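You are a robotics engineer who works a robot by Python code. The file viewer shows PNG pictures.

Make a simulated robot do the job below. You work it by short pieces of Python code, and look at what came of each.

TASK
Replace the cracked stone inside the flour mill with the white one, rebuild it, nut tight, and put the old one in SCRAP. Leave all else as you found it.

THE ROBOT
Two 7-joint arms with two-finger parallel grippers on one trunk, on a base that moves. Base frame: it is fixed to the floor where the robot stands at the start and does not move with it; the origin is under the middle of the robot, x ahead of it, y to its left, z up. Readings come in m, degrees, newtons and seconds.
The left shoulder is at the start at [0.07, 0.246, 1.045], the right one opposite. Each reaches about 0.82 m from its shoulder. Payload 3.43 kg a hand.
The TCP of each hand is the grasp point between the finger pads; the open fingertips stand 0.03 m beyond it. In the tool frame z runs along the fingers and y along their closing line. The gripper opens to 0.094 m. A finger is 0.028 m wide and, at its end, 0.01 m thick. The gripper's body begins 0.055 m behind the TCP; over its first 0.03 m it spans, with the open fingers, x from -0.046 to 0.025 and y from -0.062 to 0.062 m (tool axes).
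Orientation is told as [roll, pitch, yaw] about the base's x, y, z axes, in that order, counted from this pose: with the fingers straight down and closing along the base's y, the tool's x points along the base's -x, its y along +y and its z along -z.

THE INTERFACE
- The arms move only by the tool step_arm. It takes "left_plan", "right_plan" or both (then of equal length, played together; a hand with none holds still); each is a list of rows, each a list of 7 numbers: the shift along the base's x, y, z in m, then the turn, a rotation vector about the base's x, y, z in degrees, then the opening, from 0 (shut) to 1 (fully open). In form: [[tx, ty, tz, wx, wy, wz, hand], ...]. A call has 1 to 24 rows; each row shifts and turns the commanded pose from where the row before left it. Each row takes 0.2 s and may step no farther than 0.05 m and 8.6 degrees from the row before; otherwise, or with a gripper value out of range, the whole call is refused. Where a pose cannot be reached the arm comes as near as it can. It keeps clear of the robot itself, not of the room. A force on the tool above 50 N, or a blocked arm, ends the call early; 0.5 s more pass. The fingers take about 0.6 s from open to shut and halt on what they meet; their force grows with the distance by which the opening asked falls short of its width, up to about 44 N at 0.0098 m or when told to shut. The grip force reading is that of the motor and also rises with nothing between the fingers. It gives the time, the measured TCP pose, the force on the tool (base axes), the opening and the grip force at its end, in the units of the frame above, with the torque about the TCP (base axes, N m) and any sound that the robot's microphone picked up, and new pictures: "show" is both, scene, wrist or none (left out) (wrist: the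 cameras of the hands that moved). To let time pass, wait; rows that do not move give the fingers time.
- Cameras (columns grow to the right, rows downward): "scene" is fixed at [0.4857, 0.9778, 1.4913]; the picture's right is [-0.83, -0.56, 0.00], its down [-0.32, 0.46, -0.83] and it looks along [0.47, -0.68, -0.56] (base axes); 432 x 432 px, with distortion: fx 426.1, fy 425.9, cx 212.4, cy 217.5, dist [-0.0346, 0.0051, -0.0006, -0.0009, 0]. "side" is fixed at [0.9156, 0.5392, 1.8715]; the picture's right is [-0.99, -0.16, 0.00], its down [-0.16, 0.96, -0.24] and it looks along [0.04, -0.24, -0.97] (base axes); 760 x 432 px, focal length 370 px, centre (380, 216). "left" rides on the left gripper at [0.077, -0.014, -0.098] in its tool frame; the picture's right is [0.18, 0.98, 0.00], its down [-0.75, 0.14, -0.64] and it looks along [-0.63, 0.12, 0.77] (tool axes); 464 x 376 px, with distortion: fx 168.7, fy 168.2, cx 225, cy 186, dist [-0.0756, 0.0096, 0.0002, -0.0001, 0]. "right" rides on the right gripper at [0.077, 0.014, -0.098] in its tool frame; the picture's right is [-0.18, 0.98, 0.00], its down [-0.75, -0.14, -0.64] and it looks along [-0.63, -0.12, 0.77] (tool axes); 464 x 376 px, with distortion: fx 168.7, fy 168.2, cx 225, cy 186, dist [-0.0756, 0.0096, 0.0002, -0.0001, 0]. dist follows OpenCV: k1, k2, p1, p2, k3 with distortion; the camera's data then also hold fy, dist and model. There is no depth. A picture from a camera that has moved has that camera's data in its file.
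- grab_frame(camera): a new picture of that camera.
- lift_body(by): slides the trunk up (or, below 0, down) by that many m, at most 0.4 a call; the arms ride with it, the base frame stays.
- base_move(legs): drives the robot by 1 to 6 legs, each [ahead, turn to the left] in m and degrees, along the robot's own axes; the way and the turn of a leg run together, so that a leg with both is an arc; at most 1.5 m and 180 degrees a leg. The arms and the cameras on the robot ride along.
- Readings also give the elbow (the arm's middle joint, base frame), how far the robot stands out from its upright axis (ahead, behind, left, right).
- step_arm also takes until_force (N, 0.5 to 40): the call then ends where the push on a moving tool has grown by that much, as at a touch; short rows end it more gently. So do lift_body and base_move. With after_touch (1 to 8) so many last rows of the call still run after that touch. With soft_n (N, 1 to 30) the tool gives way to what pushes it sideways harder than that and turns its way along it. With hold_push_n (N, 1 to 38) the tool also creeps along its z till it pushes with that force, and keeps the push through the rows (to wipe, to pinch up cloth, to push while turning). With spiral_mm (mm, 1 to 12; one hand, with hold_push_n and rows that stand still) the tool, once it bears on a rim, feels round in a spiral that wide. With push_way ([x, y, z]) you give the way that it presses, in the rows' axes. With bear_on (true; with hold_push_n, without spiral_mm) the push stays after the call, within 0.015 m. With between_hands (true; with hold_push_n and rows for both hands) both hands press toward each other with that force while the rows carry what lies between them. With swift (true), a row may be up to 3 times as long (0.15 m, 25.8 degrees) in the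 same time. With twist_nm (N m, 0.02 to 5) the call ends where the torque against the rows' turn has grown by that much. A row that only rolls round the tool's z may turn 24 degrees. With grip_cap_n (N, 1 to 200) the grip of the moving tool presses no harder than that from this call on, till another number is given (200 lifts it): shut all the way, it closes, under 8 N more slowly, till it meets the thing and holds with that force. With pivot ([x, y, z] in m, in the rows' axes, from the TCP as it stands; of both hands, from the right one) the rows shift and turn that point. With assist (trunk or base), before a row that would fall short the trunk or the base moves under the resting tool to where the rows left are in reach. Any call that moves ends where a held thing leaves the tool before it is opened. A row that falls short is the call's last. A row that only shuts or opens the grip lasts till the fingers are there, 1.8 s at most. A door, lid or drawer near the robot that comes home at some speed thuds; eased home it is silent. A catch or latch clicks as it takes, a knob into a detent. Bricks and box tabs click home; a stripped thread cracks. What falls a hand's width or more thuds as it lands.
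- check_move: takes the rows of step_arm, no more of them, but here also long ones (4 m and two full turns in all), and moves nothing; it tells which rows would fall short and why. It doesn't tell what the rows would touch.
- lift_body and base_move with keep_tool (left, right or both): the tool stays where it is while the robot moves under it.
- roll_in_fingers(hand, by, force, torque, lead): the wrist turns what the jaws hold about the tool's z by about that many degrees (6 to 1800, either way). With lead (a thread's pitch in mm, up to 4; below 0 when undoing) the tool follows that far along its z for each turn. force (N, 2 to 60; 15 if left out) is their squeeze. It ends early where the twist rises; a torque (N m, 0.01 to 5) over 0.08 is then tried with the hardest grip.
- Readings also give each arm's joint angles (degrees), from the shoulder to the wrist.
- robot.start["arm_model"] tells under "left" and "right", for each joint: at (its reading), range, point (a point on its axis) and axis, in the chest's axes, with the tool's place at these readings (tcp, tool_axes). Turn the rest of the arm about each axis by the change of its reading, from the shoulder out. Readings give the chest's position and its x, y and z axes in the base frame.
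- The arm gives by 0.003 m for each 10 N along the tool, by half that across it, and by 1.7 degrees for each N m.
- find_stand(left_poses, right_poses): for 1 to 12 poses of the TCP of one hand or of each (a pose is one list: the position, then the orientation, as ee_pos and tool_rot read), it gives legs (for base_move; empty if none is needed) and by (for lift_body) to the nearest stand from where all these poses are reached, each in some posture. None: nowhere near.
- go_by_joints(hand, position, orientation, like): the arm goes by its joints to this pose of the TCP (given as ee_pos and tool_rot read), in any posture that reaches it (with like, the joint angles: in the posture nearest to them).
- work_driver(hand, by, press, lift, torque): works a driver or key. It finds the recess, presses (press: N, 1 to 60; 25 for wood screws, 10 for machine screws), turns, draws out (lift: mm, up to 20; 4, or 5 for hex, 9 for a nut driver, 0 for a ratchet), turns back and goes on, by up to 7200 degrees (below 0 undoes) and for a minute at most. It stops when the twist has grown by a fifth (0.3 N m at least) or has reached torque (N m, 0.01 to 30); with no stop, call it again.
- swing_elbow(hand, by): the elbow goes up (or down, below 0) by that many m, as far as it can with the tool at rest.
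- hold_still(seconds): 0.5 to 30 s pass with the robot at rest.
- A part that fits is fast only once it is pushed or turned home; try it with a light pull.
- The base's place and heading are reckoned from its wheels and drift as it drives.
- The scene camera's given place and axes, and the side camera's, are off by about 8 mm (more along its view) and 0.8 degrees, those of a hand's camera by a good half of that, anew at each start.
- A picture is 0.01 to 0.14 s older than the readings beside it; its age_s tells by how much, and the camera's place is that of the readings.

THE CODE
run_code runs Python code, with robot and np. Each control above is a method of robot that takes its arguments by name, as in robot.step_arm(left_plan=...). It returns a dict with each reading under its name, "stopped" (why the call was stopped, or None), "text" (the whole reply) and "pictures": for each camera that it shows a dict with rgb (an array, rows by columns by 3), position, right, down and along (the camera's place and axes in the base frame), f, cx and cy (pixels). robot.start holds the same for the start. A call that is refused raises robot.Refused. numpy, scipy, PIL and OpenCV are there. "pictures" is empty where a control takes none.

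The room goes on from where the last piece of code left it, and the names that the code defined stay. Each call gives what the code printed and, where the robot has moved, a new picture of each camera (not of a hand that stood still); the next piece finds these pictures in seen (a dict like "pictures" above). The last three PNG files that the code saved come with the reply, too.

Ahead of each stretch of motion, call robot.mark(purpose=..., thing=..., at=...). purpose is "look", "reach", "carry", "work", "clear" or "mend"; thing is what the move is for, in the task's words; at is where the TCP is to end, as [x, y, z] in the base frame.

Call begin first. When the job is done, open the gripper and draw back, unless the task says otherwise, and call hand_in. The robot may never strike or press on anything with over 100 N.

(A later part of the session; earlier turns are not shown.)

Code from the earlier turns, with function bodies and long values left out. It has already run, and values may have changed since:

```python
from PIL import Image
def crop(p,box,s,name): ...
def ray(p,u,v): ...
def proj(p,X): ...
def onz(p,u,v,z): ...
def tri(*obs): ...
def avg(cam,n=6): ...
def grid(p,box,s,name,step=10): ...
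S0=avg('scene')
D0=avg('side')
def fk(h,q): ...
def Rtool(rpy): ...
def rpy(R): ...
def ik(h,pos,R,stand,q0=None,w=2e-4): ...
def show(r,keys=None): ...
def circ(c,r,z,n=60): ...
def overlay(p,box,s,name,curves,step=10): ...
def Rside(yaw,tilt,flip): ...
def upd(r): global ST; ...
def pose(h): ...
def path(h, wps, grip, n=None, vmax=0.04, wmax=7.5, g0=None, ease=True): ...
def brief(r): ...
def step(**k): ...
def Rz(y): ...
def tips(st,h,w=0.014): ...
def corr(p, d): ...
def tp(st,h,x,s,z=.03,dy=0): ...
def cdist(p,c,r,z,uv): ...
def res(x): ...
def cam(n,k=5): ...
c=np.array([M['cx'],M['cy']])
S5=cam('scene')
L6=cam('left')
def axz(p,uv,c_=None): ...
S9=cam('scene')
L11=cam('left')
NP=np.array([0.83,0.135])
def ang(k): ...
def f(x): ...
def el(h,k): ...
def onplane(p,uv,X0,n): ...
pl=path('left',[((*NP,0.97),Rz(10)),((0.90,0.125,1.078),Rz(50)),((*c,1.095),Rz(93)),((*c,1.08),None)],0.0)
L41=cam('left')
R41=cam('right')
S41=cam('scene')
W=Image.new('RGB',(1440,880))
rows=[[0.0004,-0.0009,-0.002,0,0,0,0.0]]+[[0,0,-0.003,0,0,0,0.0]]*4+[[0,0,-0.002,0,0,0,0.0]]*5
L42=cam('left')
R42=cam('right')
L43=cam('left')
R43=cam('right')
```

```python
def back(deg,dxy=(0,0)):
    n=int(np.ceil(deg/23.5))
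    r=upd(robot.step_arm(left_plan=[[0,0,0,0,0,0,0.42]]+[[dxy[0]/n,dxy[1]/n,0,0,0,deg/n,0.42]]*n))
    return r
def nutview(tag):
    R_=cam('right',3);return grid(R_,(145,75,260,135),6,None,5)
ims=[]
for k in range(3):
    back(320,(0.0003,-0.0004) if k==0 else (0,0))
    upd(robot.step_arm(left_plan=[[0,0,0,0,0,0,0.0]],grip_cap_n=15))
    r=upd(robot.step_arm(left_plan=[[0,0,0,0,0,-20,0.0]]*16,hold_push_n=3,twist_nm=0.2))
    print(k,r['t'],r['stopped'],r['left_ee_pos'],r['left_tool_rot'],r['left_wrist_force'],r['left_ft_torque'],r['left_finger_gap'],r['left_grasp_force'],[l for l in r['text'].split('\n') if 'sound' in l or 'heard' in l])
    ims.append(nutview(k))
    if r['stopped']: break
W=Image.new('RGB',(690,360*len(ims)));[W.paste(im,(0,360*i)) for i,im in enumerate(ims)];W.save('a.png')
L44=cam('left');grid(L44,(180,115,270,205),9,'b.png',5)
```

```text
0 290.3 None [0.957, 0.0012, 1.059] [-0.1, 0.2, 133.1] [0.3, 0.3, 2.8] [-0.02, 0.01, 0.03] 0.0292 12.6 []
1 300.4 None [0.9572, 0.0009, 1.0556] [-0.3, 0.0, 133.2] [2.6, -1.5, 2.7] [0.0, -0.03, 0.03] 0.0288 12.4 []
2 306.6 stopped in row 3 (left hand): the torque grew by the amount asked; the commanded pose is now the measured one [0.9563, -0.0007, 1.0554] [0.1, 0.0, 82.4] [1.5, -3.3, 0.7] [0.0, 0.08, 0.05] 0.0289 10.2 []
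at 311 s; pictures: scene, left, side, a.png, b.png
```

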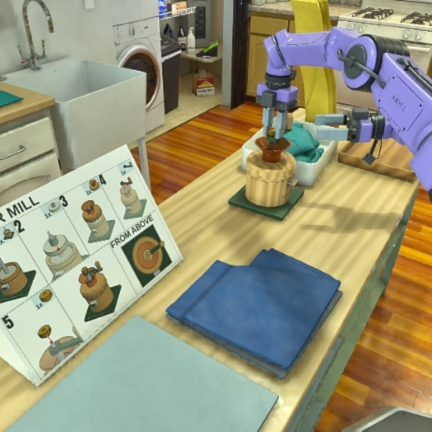

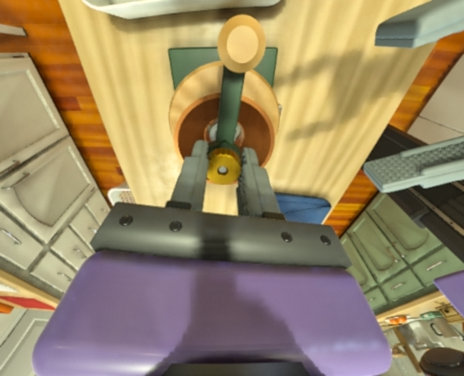

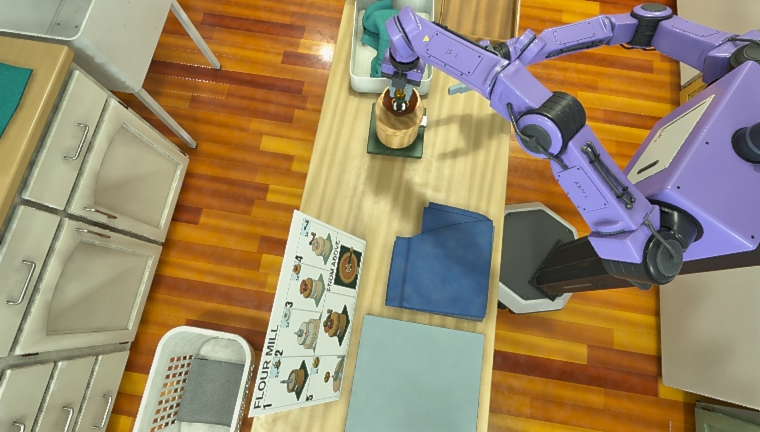

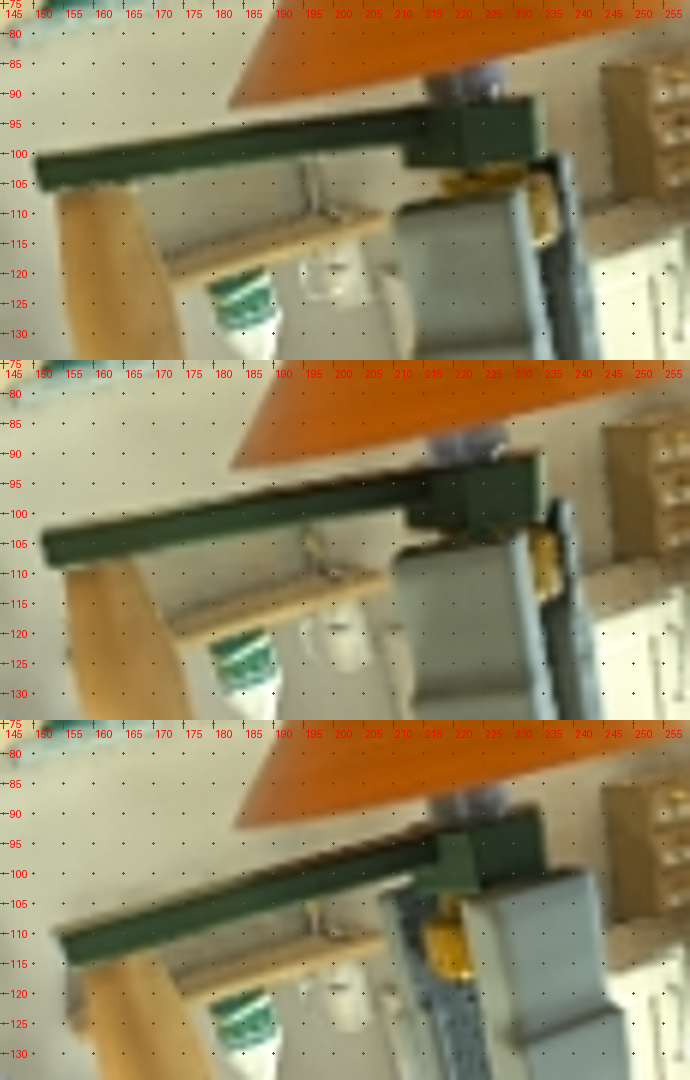

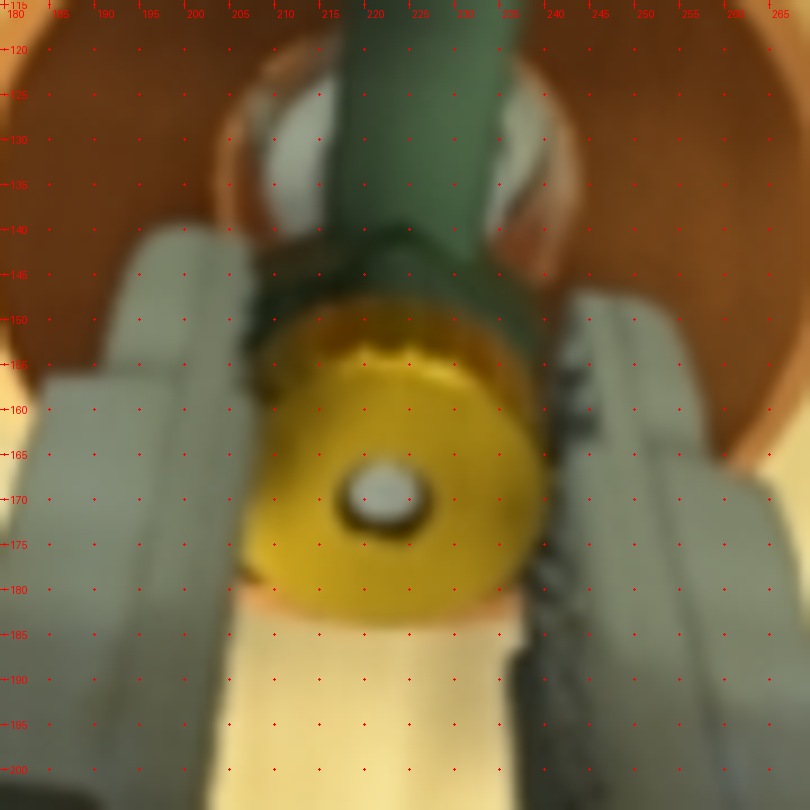

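```python
robot.mark(purpose='mend',thing='nut',at=[*c,1.0605])
r=step(left_plan=[[0,0,0,0,0,0,0.42],[0.0003,0.0005,0.0026,0,0,5.5,0.42],[0.0003,0.0005,0.0026,0,0,5.5,0.42]])
L45=cam('left');R45=cam('right');S45=cam('scene')
print(axz(L45,(223,165)))
W=Image.new('RGB',(1440,720));W.paste(grid(L6,(180,115,270,205),8,None,5),(0,0));W.paste(grid(L45,(180,115,270,205),8,None,5),(720,0));W.save('a.png')
grid(R45,(145,75,260,135),11,'b.png',5)
ims=[grid(p,(255,115,295,150),15,None,5) for p in (S5,S9,S45)]
W=Image.new('RGB',(1800,525));[W.paste(im,(600*i,0)) for i,im in enumerate(ims)];W.save('c.png')
```

```text
t 313.6 stopped None
left [0.9582, 0.0009, 1.0599] [-0.1, -0.1, 94.3] F [0.7, -0.5, -1.0] T [-0.03, 0.0, 0.01] gap 0.039 0.0 q [113.7, -10.7, -8.8, 36.7, 40.3, -92.6, 155.1]
right [0.8322, -0.0641, 1.0584] [-1.2, -85.8, 27.5] F [-0.3, -0.8, 1.0] T [0.04, -0.04, 0.03] gap 0.0828 0.1 q [54.8, 31.4, 111.6, 95.5, -125.3, -9.5, 10.6]
chest [0.2884, 0.1882, 1.2057] ["left joints allow a turn about the tool's z of: [350.0, -20.0]"]
[0.9578 0.0014 1.0408]
at 314 s; pictures: scene, left, side, a.png, b.png, c.png
```

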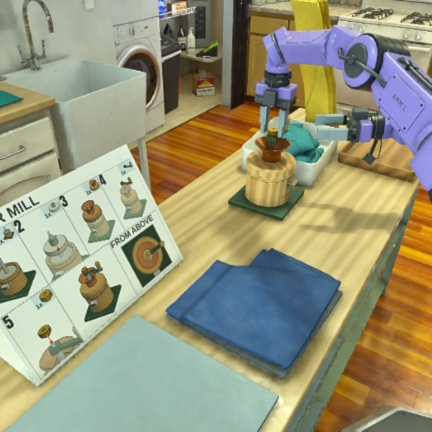

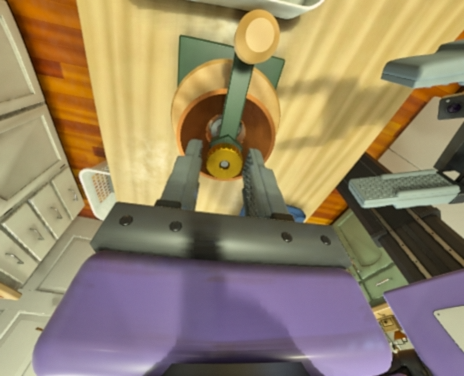

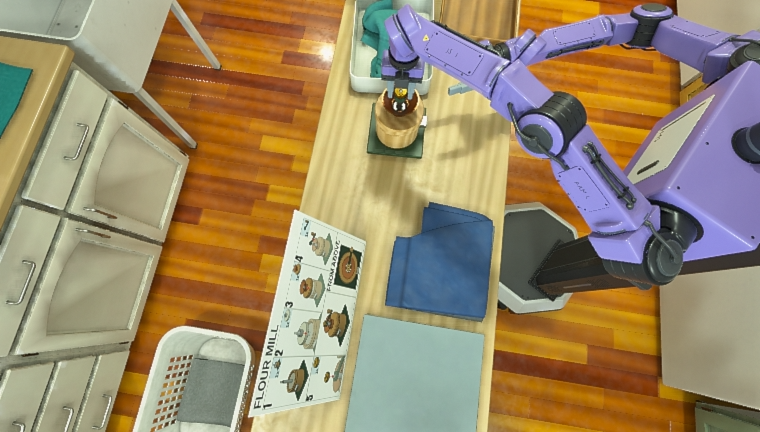

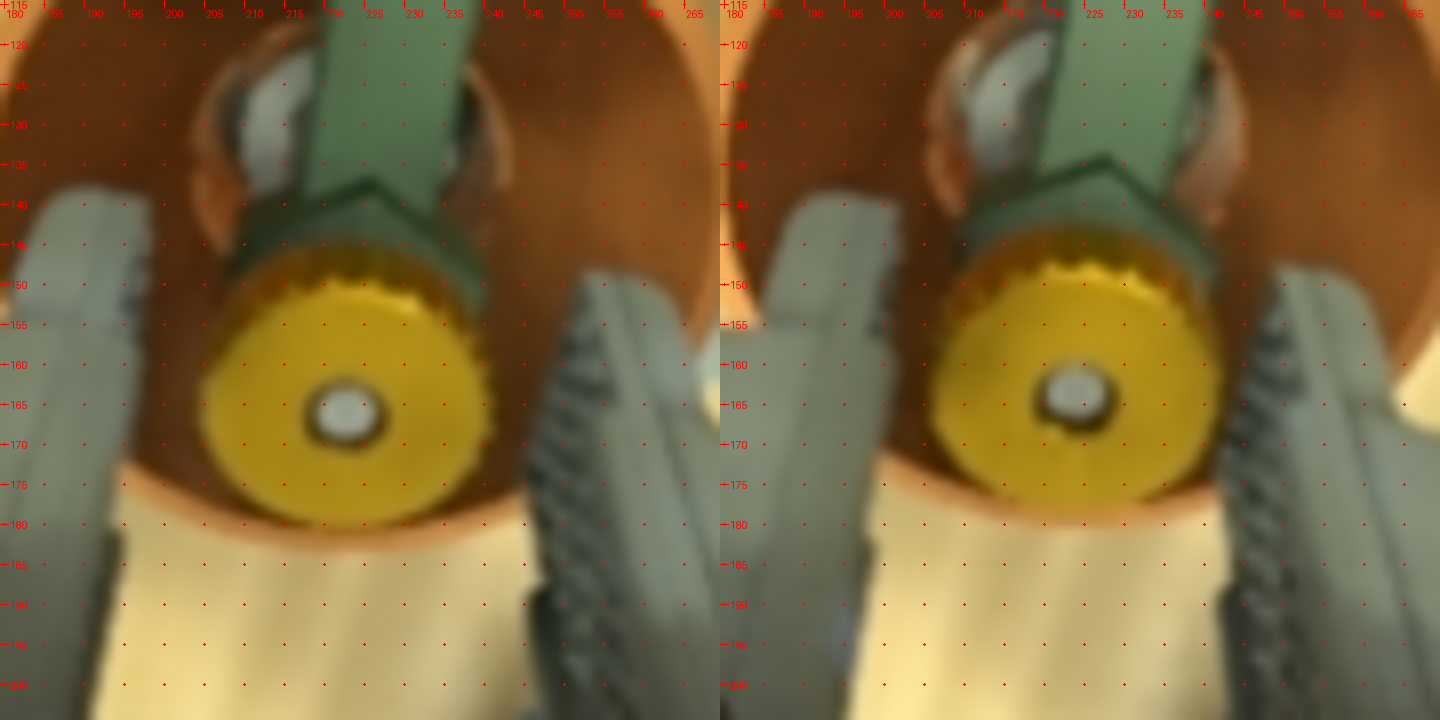

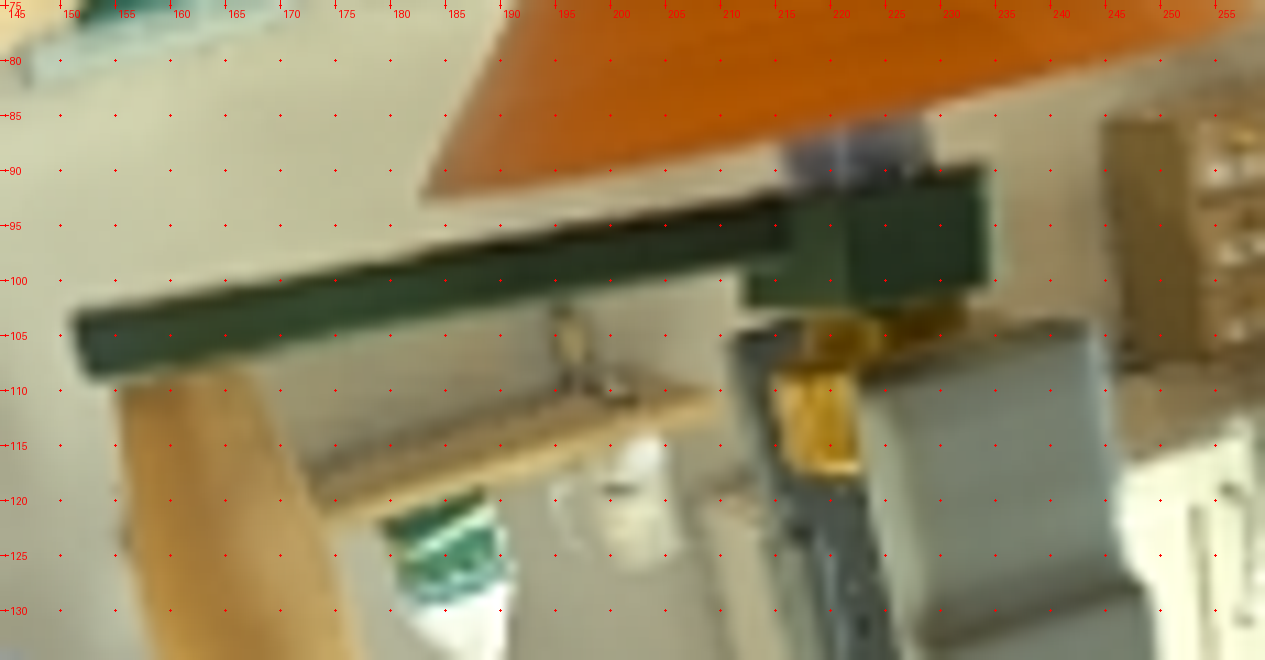

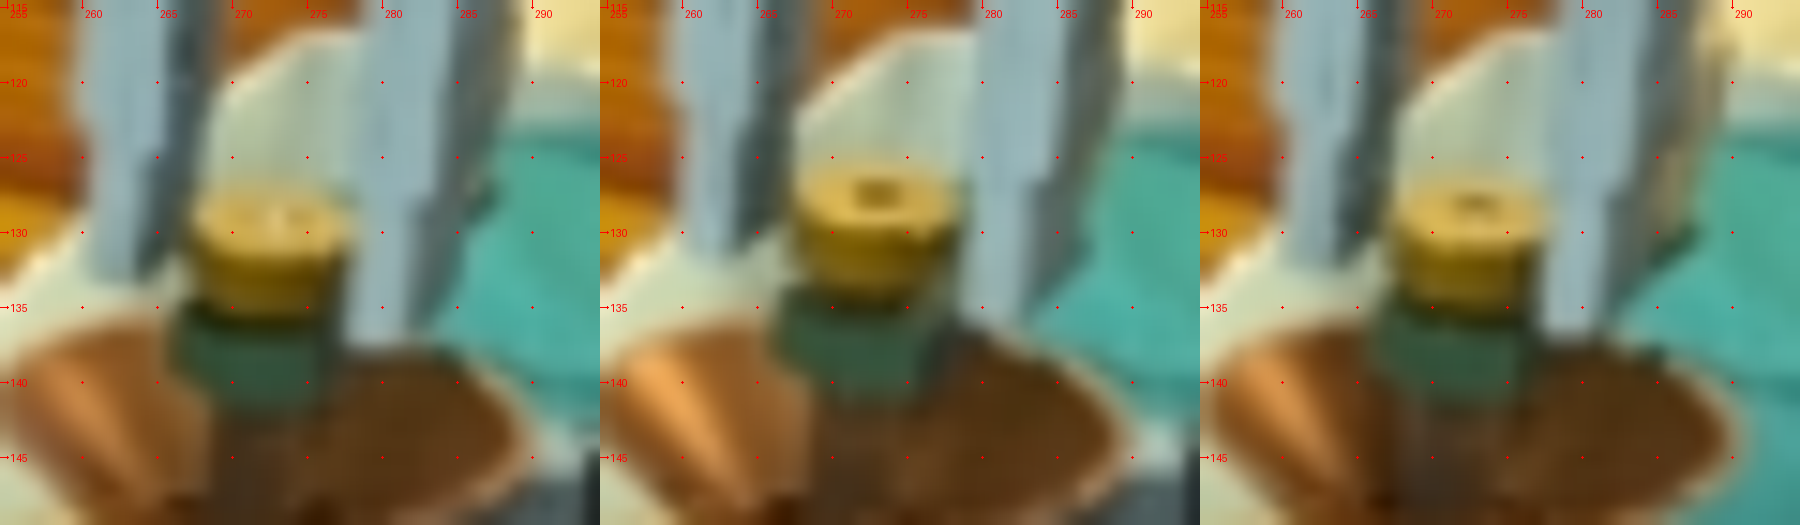

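```python
robot.mark(purpose='work',thing='nut',at=[*c,1.059])
ims=[]
for k in range(2):
    if k: back(320)
    upd(robot.step_arm(left_plan=([[-0.0009,-0.0008,0,0,0,0,0.42]] if k==0 else [])+[[0,0,0,0,0,0,0.0]],grip_cap_n=15))
    r=upd(robot.step_arm(left_plan=[[0,0,-0.00006,0,0,-20,0.0]]*16,twist_nm=0.15))
    print(k,r['t'],r['stopped'],r['left_ee_pos'],r['left_tool_rot'],r['left_wrist_force'],r['left_ft_torque'],r['left_finger_gap'],r['left_grasp_force'],r['left_joint angles'],r['text'].split('\n')[-2:])
    ims.append(nutview(k))
    if r['stopped']: break
W=Image.new('RGB',(690,360*len(ims)));[W.paste(im,(0,360*i)) for i,im in enumerate(ims)];W.save('a.png')
L46=cam('left');grid(L46,(180,115,270,205),9,'b.png',5)
```

```text
0 318.6 None [0.9585, 0.0008, 1.059] [0.0, 0.3, 134.0] [2.7, -3.3, 2.6] [-0.06, -0.05, 0.04] 0.0288 12.6 [110.2, 5.0, 37.1, 37.8, -8.1, -95.3, -149.7] ['chest position: [0.2875, 0.188, 1.2062]', 'chest axes: [[0.868, -0.4966, -0.0008], [0.4966, 0.868, 0.0006], [0.0004, -0.0009, 1.0]]']
1 327.3 stopped in row 11 (left hand): the torque grew by the amount asked; the commanded pose is now the measured one [0.9582, 0.0019, 1.057] [0.0, -0.1, -107.6] [-0.5, 0.6, -0.5] [0.01, -0.02, -0.02] 0.0292 12.5 [112.7, -0.9, 19.1, 36.9, 10.1, -92.6, -37.9] ['chest axes: [[0.8682, -0.4962, 0.0], [0.4962, 0.8682, 0.0], [0.0, 0.0, 1.0]]', 'stopped in row 11 (left hand): the torque grew by the amount asked; the commanded pose is now the measured one']
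at 327 s; pictures: scene, left, side, a.png, b.png
```

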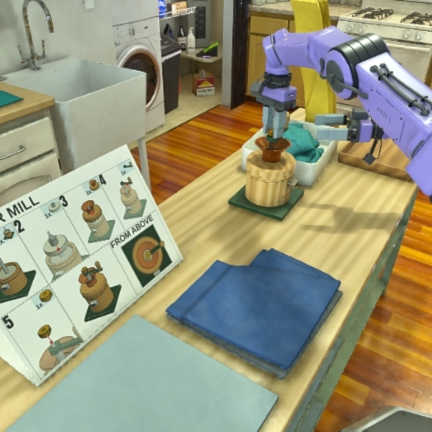

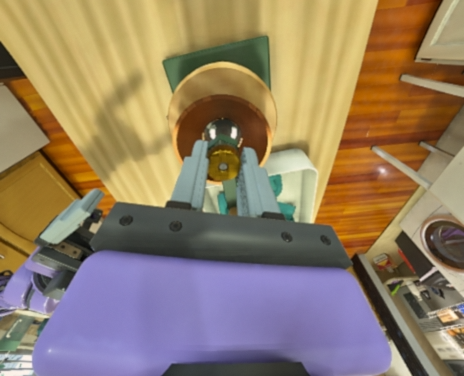

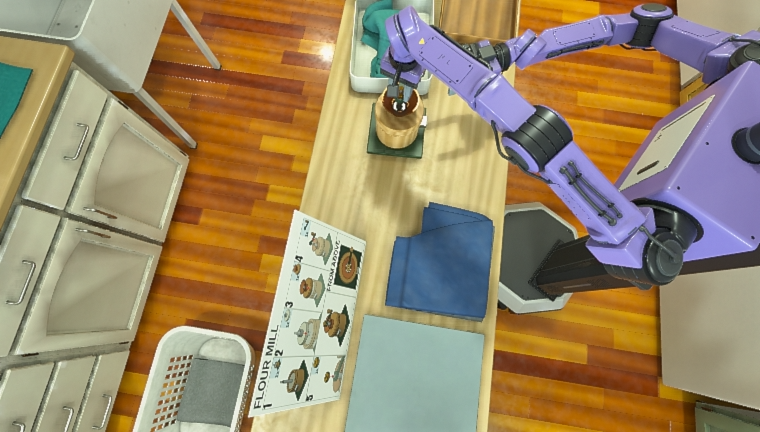

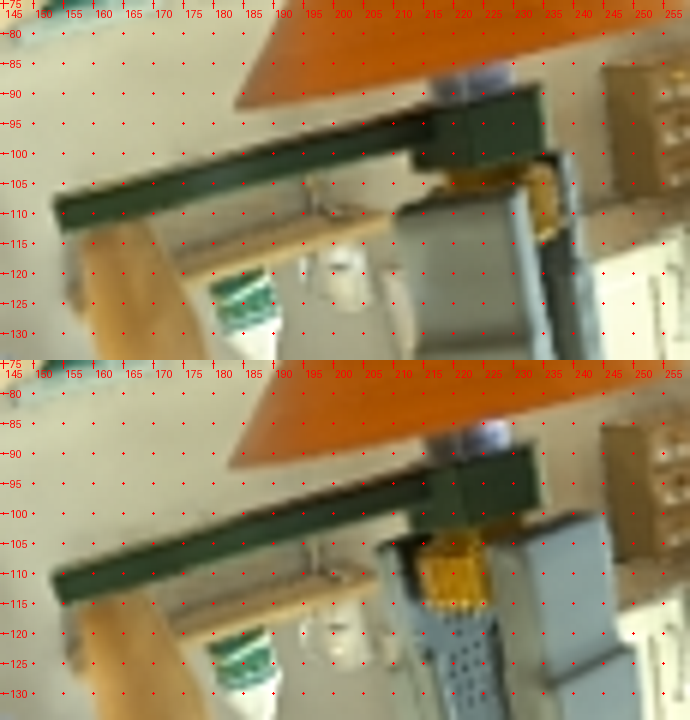

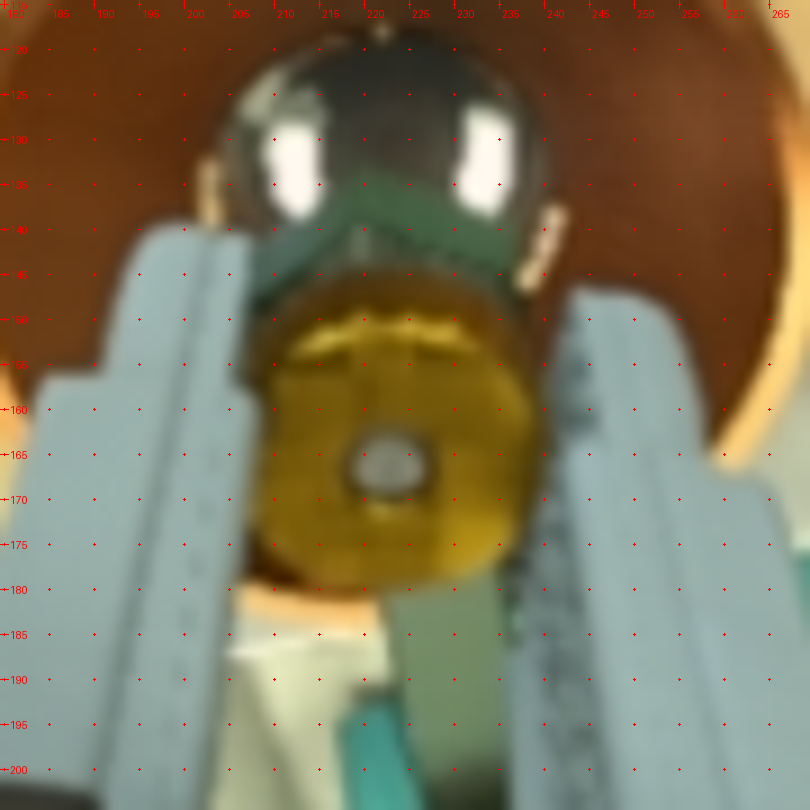

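```python
r=step(left_plan=[[0,0,0,0,0,0,0.0]],grip_cap_n=200)
La=cam('left',3)
r=step(left_plan=[[0,0,0,0,0,-2.5,0.0]]*24,twist_nm=0.5)
Lb=cam('left',3);S47=cam('scene');D47=cam('side')
W=Image.new('RGB',(1440,720));W.paste(grid(La,(180,115,270,205),8,None,5),(0,0));W.paste(grid(Lb,(180,115,270,205),8,None,5),(720,0));W.save('a.png')
b=S47['rgb'].copy();b[...,0]=S0['rgb'][...,0];grid({'rgb':b},(215,100,320,230),7,'b.png')
```

```text
t 327.9 stopped None
left [0.9582, 0.0018, 1.057] [-0.1, -0.1, -107.4] F [0.1, -0.7, -0.7] T [-0.04, -0.07, -0.03] gap 0.0282 42.9 q [112.7, -0.9, 19.1, 37.0, 10.1, -92.6, -37.7]
right [0.8319, -0.0623, 1.0589] [-1.4, -85.8, 27.7] F [-0.7, 0.7, 0.2] T [0.01, -0.02, -0.02] gap 0.0828 0.0 q [54.8, 31.4, 111.6, 95.5, -125.3, -9.5, 10.6]
chest [0.2878, 0.1891, 1.2065] ["left joints allow a turn about the tool's z of: [150.0, -220.0]"]
t 330.5 stopped stopped in row 6 (left hand): the torque grew by the amount asked; the commanded pose is now the measured one
left [0.9582, 0.0018, 1.057] [-0.1, 0.0, -119.0] F [-0.1, 0.1, 0.6] T [0.01, -0.01, -0.1] gap 0.0282 43.3 q [112.4, -0.4, 20.8, 36.8, 8.4, -93.0, -48.7]
right [0.8318, -0.0624, 1.0589] [-1.4, -85.8, 27.7] F [-0.5, 0.3, 0.2] T [0.0, -0.01, -0.01] gap 0.0828 0.0 q [54.8, 31.4, 111.6, 95.5, -125.3, -9.5, 10.6]
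chest [0.2878, 0.1891, 1.2065] ["left joints allow a turn about the tool's z of: [130.0, -230.0]", 'stopped in row 6 (left hand): the torque grew by the amount asked; the commanded pose is now the measured one']
at 330 s; pictures: scene, left, side, a.png, b.png
```

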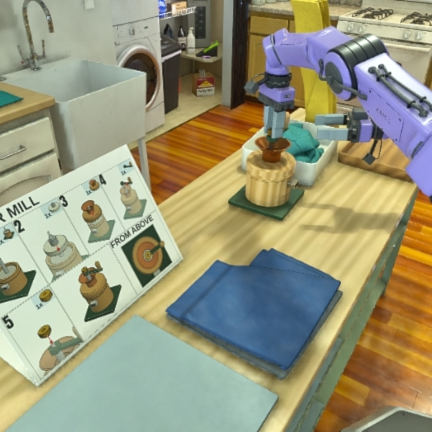

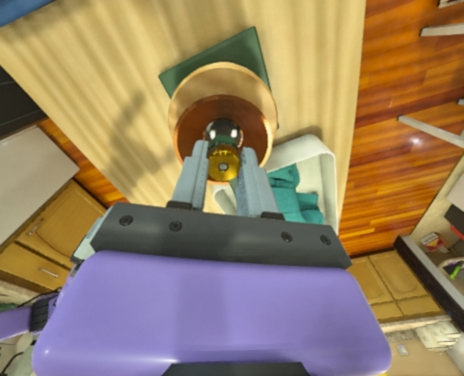

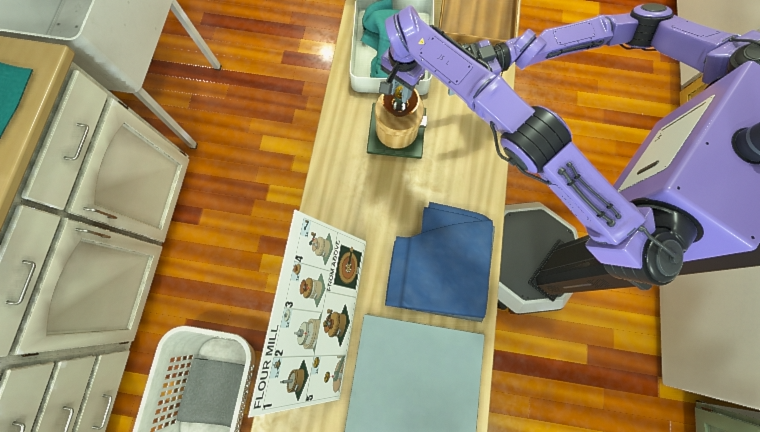

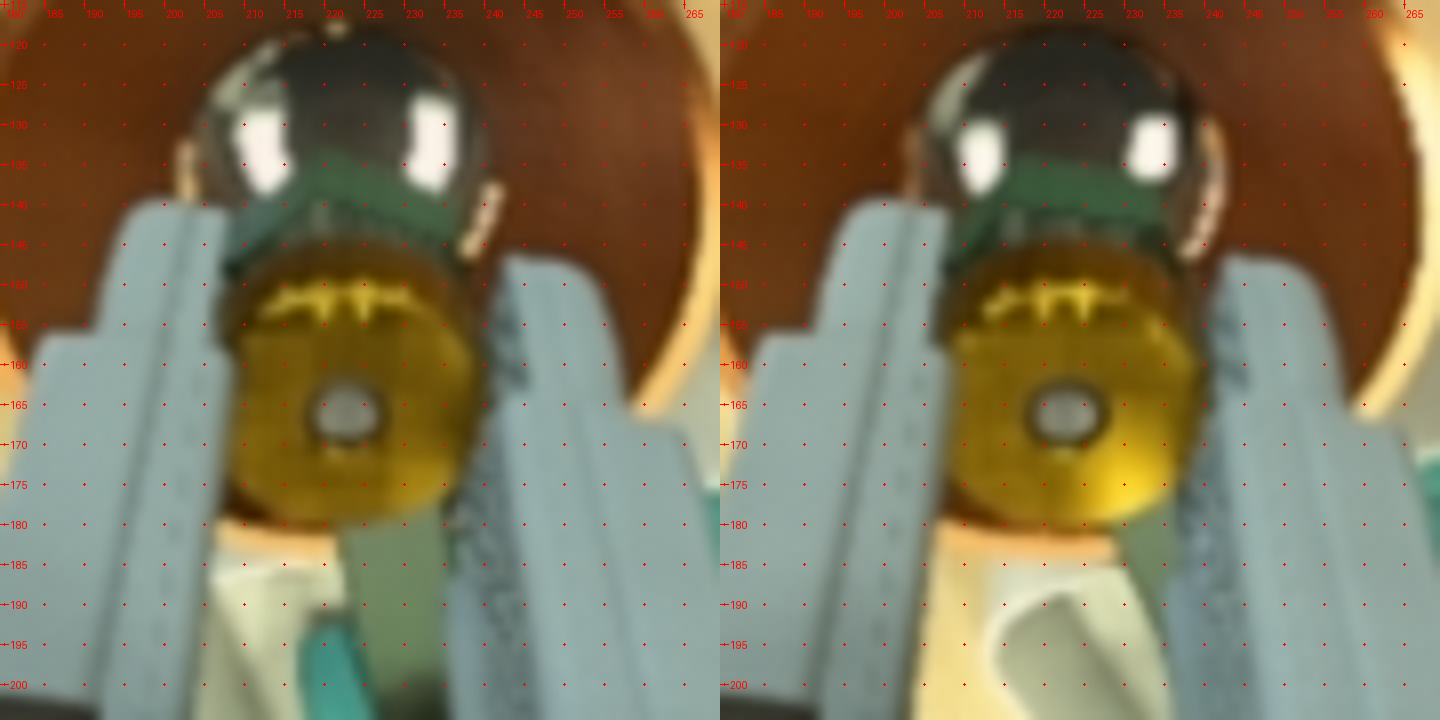

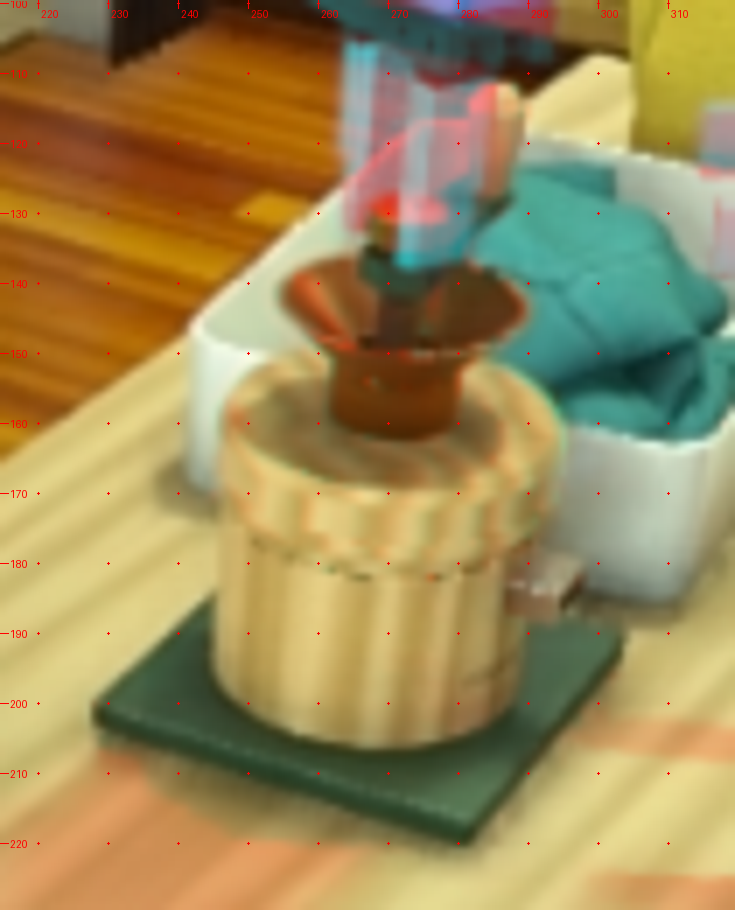

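```python
r=step(left_plan=[[0,0,0,0,0,-1.2,0.0]]*16,twist_nm=0.7)
Lc=cam('left',3)
W=Image.new('RGB',(1440,720));W.paste(grid(Lb,(180,115,270,205),8,None,5),(0,0));W.paste(grid(Lc,(180,115,270,205),8,None,5),(720,0));W.save('a.png')
```

```text
t 334.9 stopped None
left [0.9584, 0.0017, 1.0569] [0.0, -0.1, -137.4] F [-0.9, 0.2, 0.4] T [0.0, -0.01, 0.21] gap 0.0289 43.7 q [112.0, 0.5, 23.5, 36.6, 5.6, -93.5, -65.9]
right [0.8319, -0.0624, 1.0589] [-1.3, -85.8, 27.7] F [0.1, 0.4, 0.8] T [0.01, 0.0, -0.03] gap 0.0828 0.1 q [54.8, 31.4, 111.6, 95.5, -125.3, -9.5, 10.6]
chest [0.2878, 0.1891, 1.2065] ["left joints allow a turn about the tool's z of: [110.0, -250.0]"]
at 335 s; pictures: scene, left, side, a.png
```

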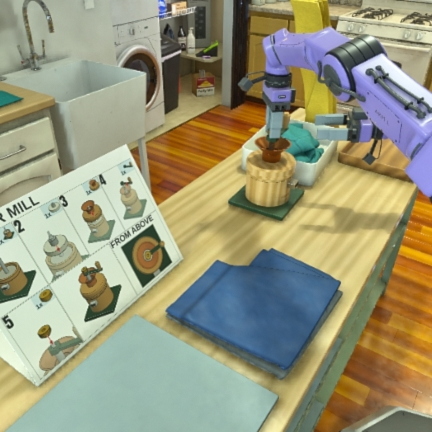

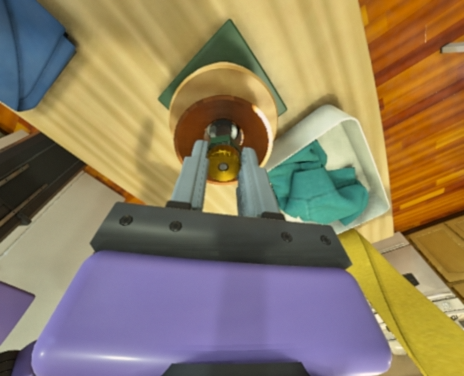

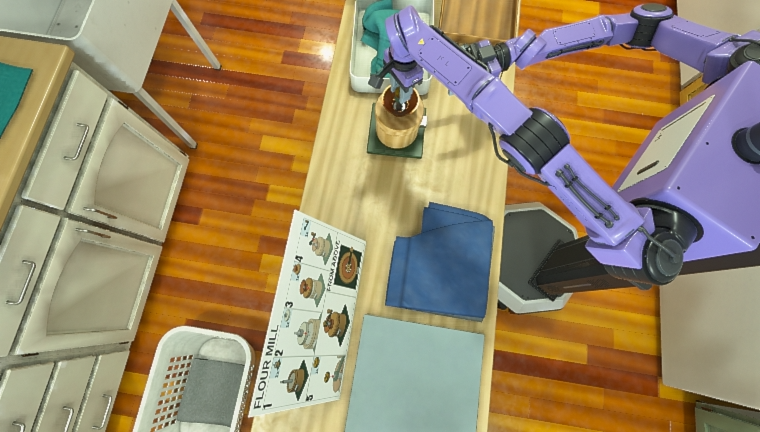

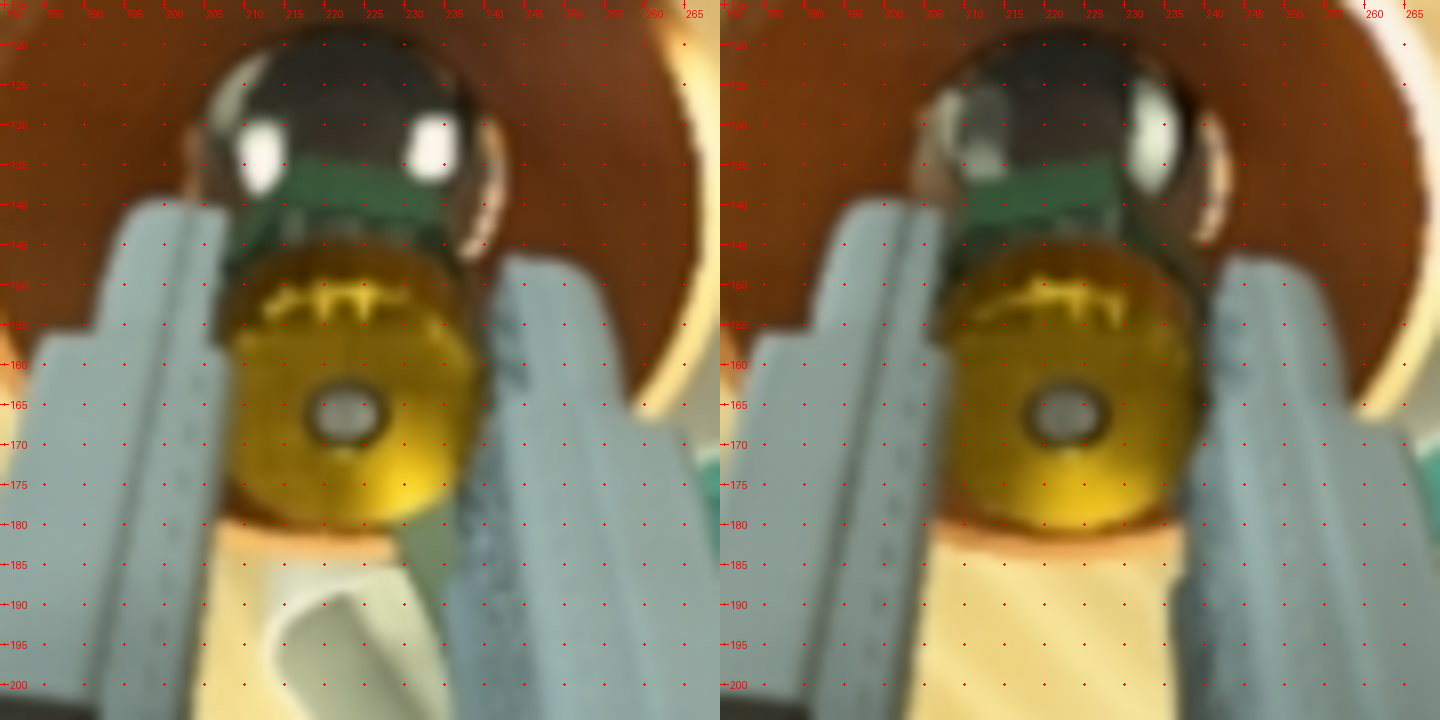

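```python
print(r['text'][-200:])
robot.mark(purpose='clear',thing='nut',at=[0.80,0.22,1.18])
r=step(left_plan=[[0,0,0,0,0,0,0.5]]*2)
pl=path('left',[((*pose('left')[0][:2],1.125),Rz(-130)),((0.80,0.22,1.18),Rz(-60))],1.0,g0=.5)
pr=path('right',[((0.74,-0.11,1.07),None)],1.0,n=len(pl),g0=.88)
print(robot.check_move(left_plan=pl,right_plan=pr)['text'])
r=step(left_plan=pl,right_plan=pr)
S48=cam('scene');D48=cam('side');R48=cam('right');L48=cam('left')
W=Image.new('RGB',(1470,910));W.paste(grid(S0,(215,100,320,230),7,None),(0,0));W.paste(grid(S48,(215,100,320,230),7,None),(735,0));W.save('a.png')
grid(R48,(150,20,290,150),8,'b.png')
W=Image.new('RGB',(1400,864));W.paste(grid(D0,(220,0,570,432),2,None,50),(0,0));W.paste(grid(D48,(220,0,570,432),2,None,50),(700,0));W.save('c.png')
```

```text
ot x, y, heading: [0.2893, 0.1909, -29.8]
stands out: [0.735, 0.272, 0.309, 0.448]
chest position: [0.2878, 0.1891, 1.2065]
chest axes: [[0.8682, -0.4963, 0.0], [0.4963, 0.8682, 0.0], [0.0, 0.0, 1.0]]
t 335.6 stopped None
left [0.9585, 0.0016, 1.0568] [-0.1, 0.1, -138.0] F [-0.8, -0.1, -0.1] T [0.0, -0.04, 0.0] gap 0.047 0.0 q [111.9, 0.5, 23.6, 36.5, 5.5, -93.5, -66.4]
right [0.8319, -0.0625, 1.0588] [-1.3, -85.8, 27.6] F [-0.2, 0.1, -0.4] T [0.01, 0.0, 0.01] gap 0.0828 0.2 q [54.8, 31.4, 111.6, 95.5, -125.3, -9.5, 10.6]
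chest [0.2879, 0.189, 1.2065] ["left joints allow a turn about the tool's z of: [110.0, -250.0]"]
every row is in reach
t 339.1 stopped None
left [0.8002, 0.2189, 1.1804] [0.0, -0.2, -59.8] F [-0.4, -0.3, -0.3] T [0.01, 0.0, -0.01] gap 0.094 0.0 q [169.8, 44.1, 22.2, 113.1, -17.3, -94.2, 30.4]
right [0.7402, -0.1094, 1.0695] [-0.8, -85.7, 27.0] F [-0.4, 0.4, -0.7] T [-0.02, 0.0, 0.02] gap 0.0935 0.0 q [50.5, 52.3, 113.6, 114.5, -122.7, -6.6, 11.3]
chest [0.288, 0.1891, 1.2063] ["left joints allow a turn about the tool's z of: [260.0, -140.0]", "right joints allow a turn about the tool's z of: [190.0, -220.0]"]
at 339 s; pictures: scene, right, left, side, a.png, b.png, c.png
```

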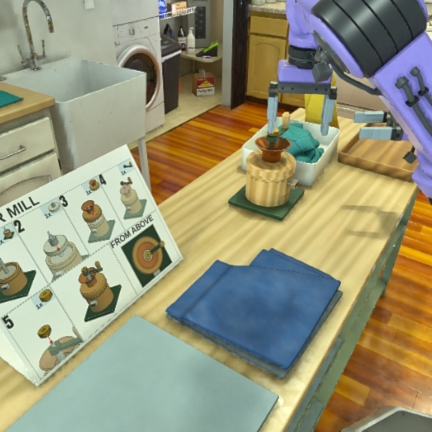

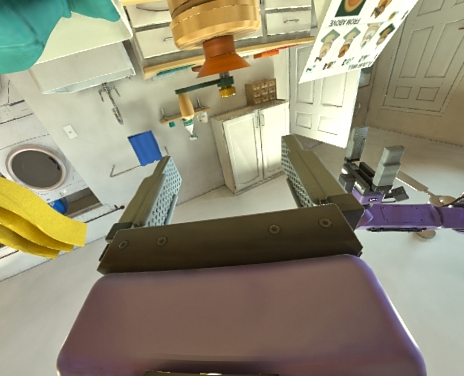

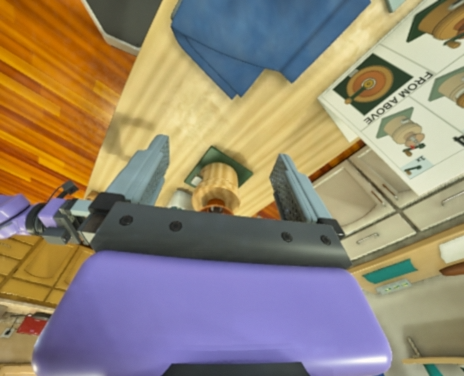

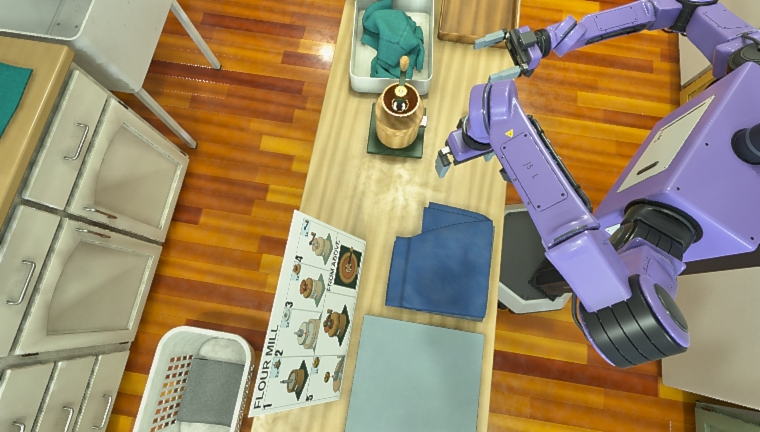

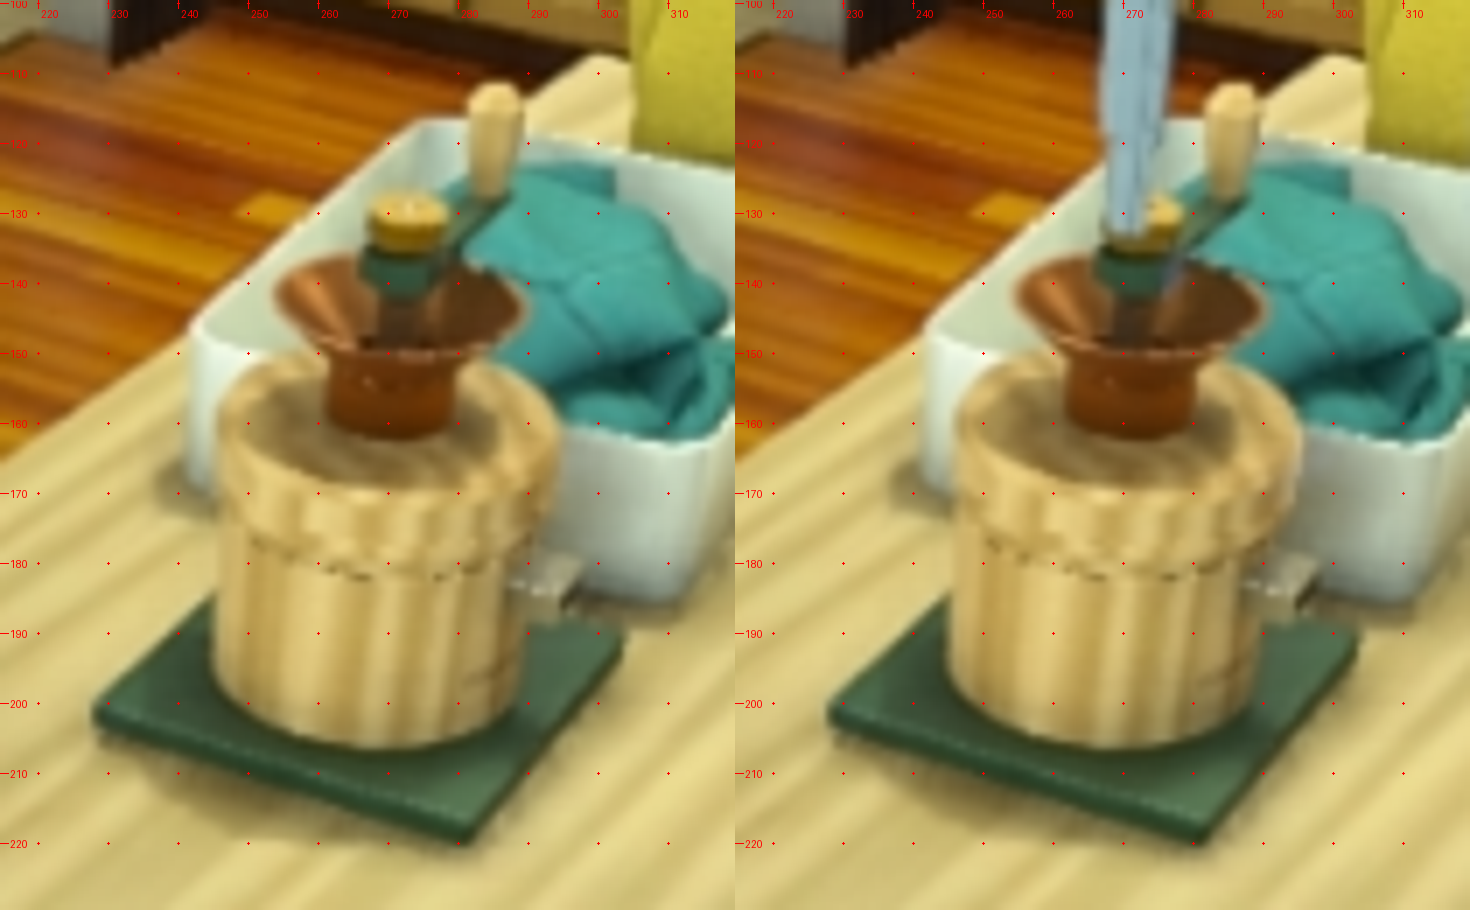

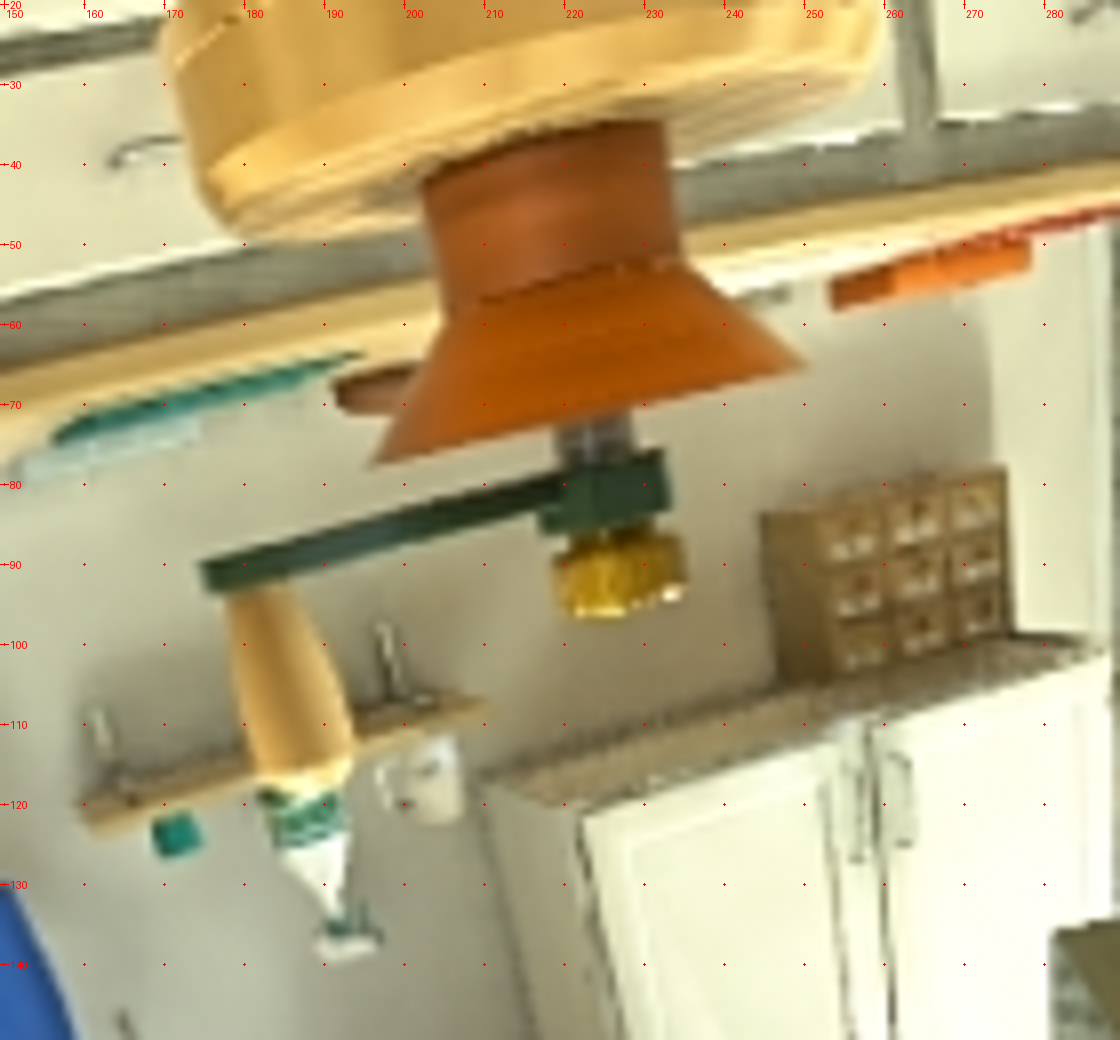

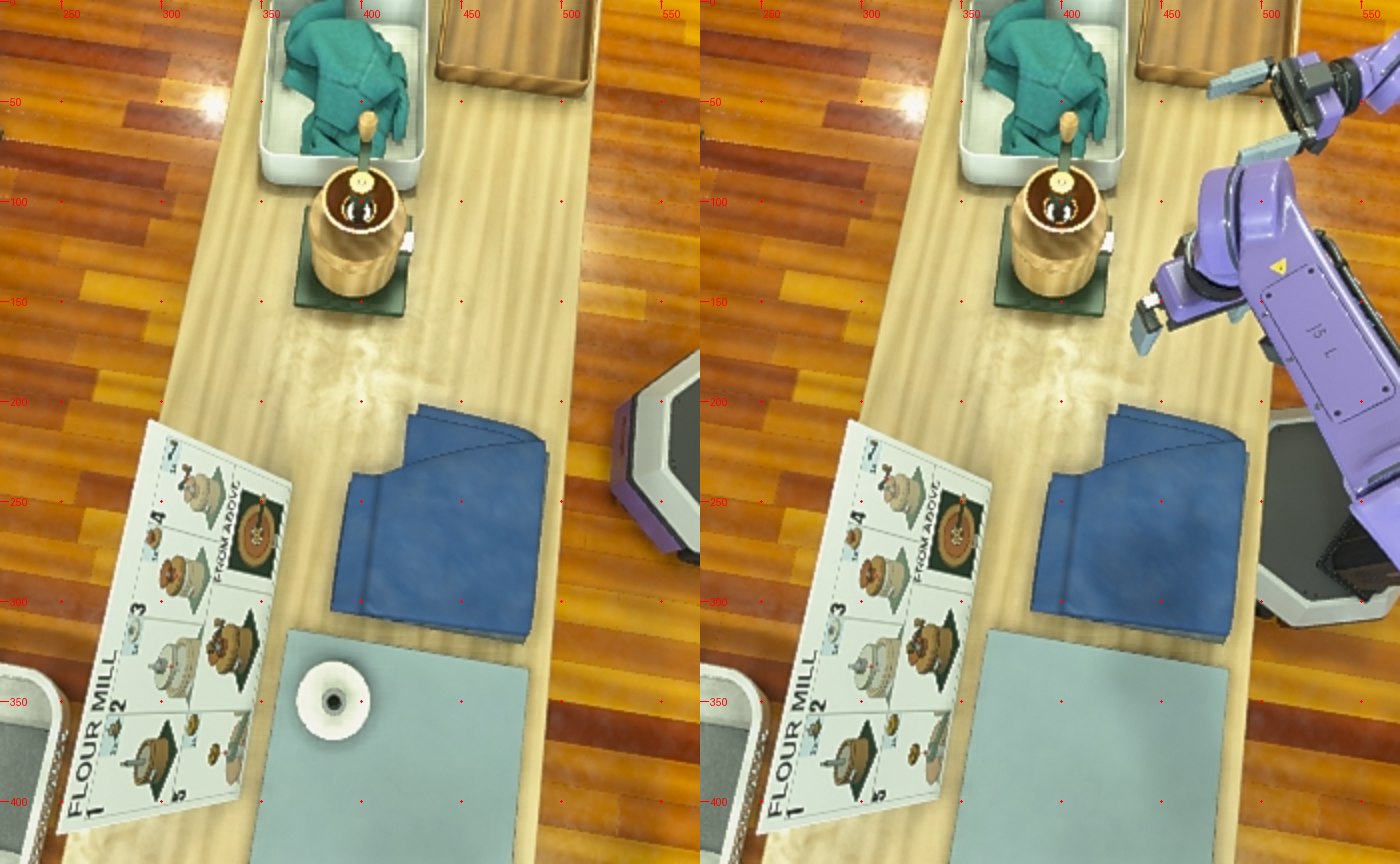

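Request:
hand_in()

```text
Handed in.
```

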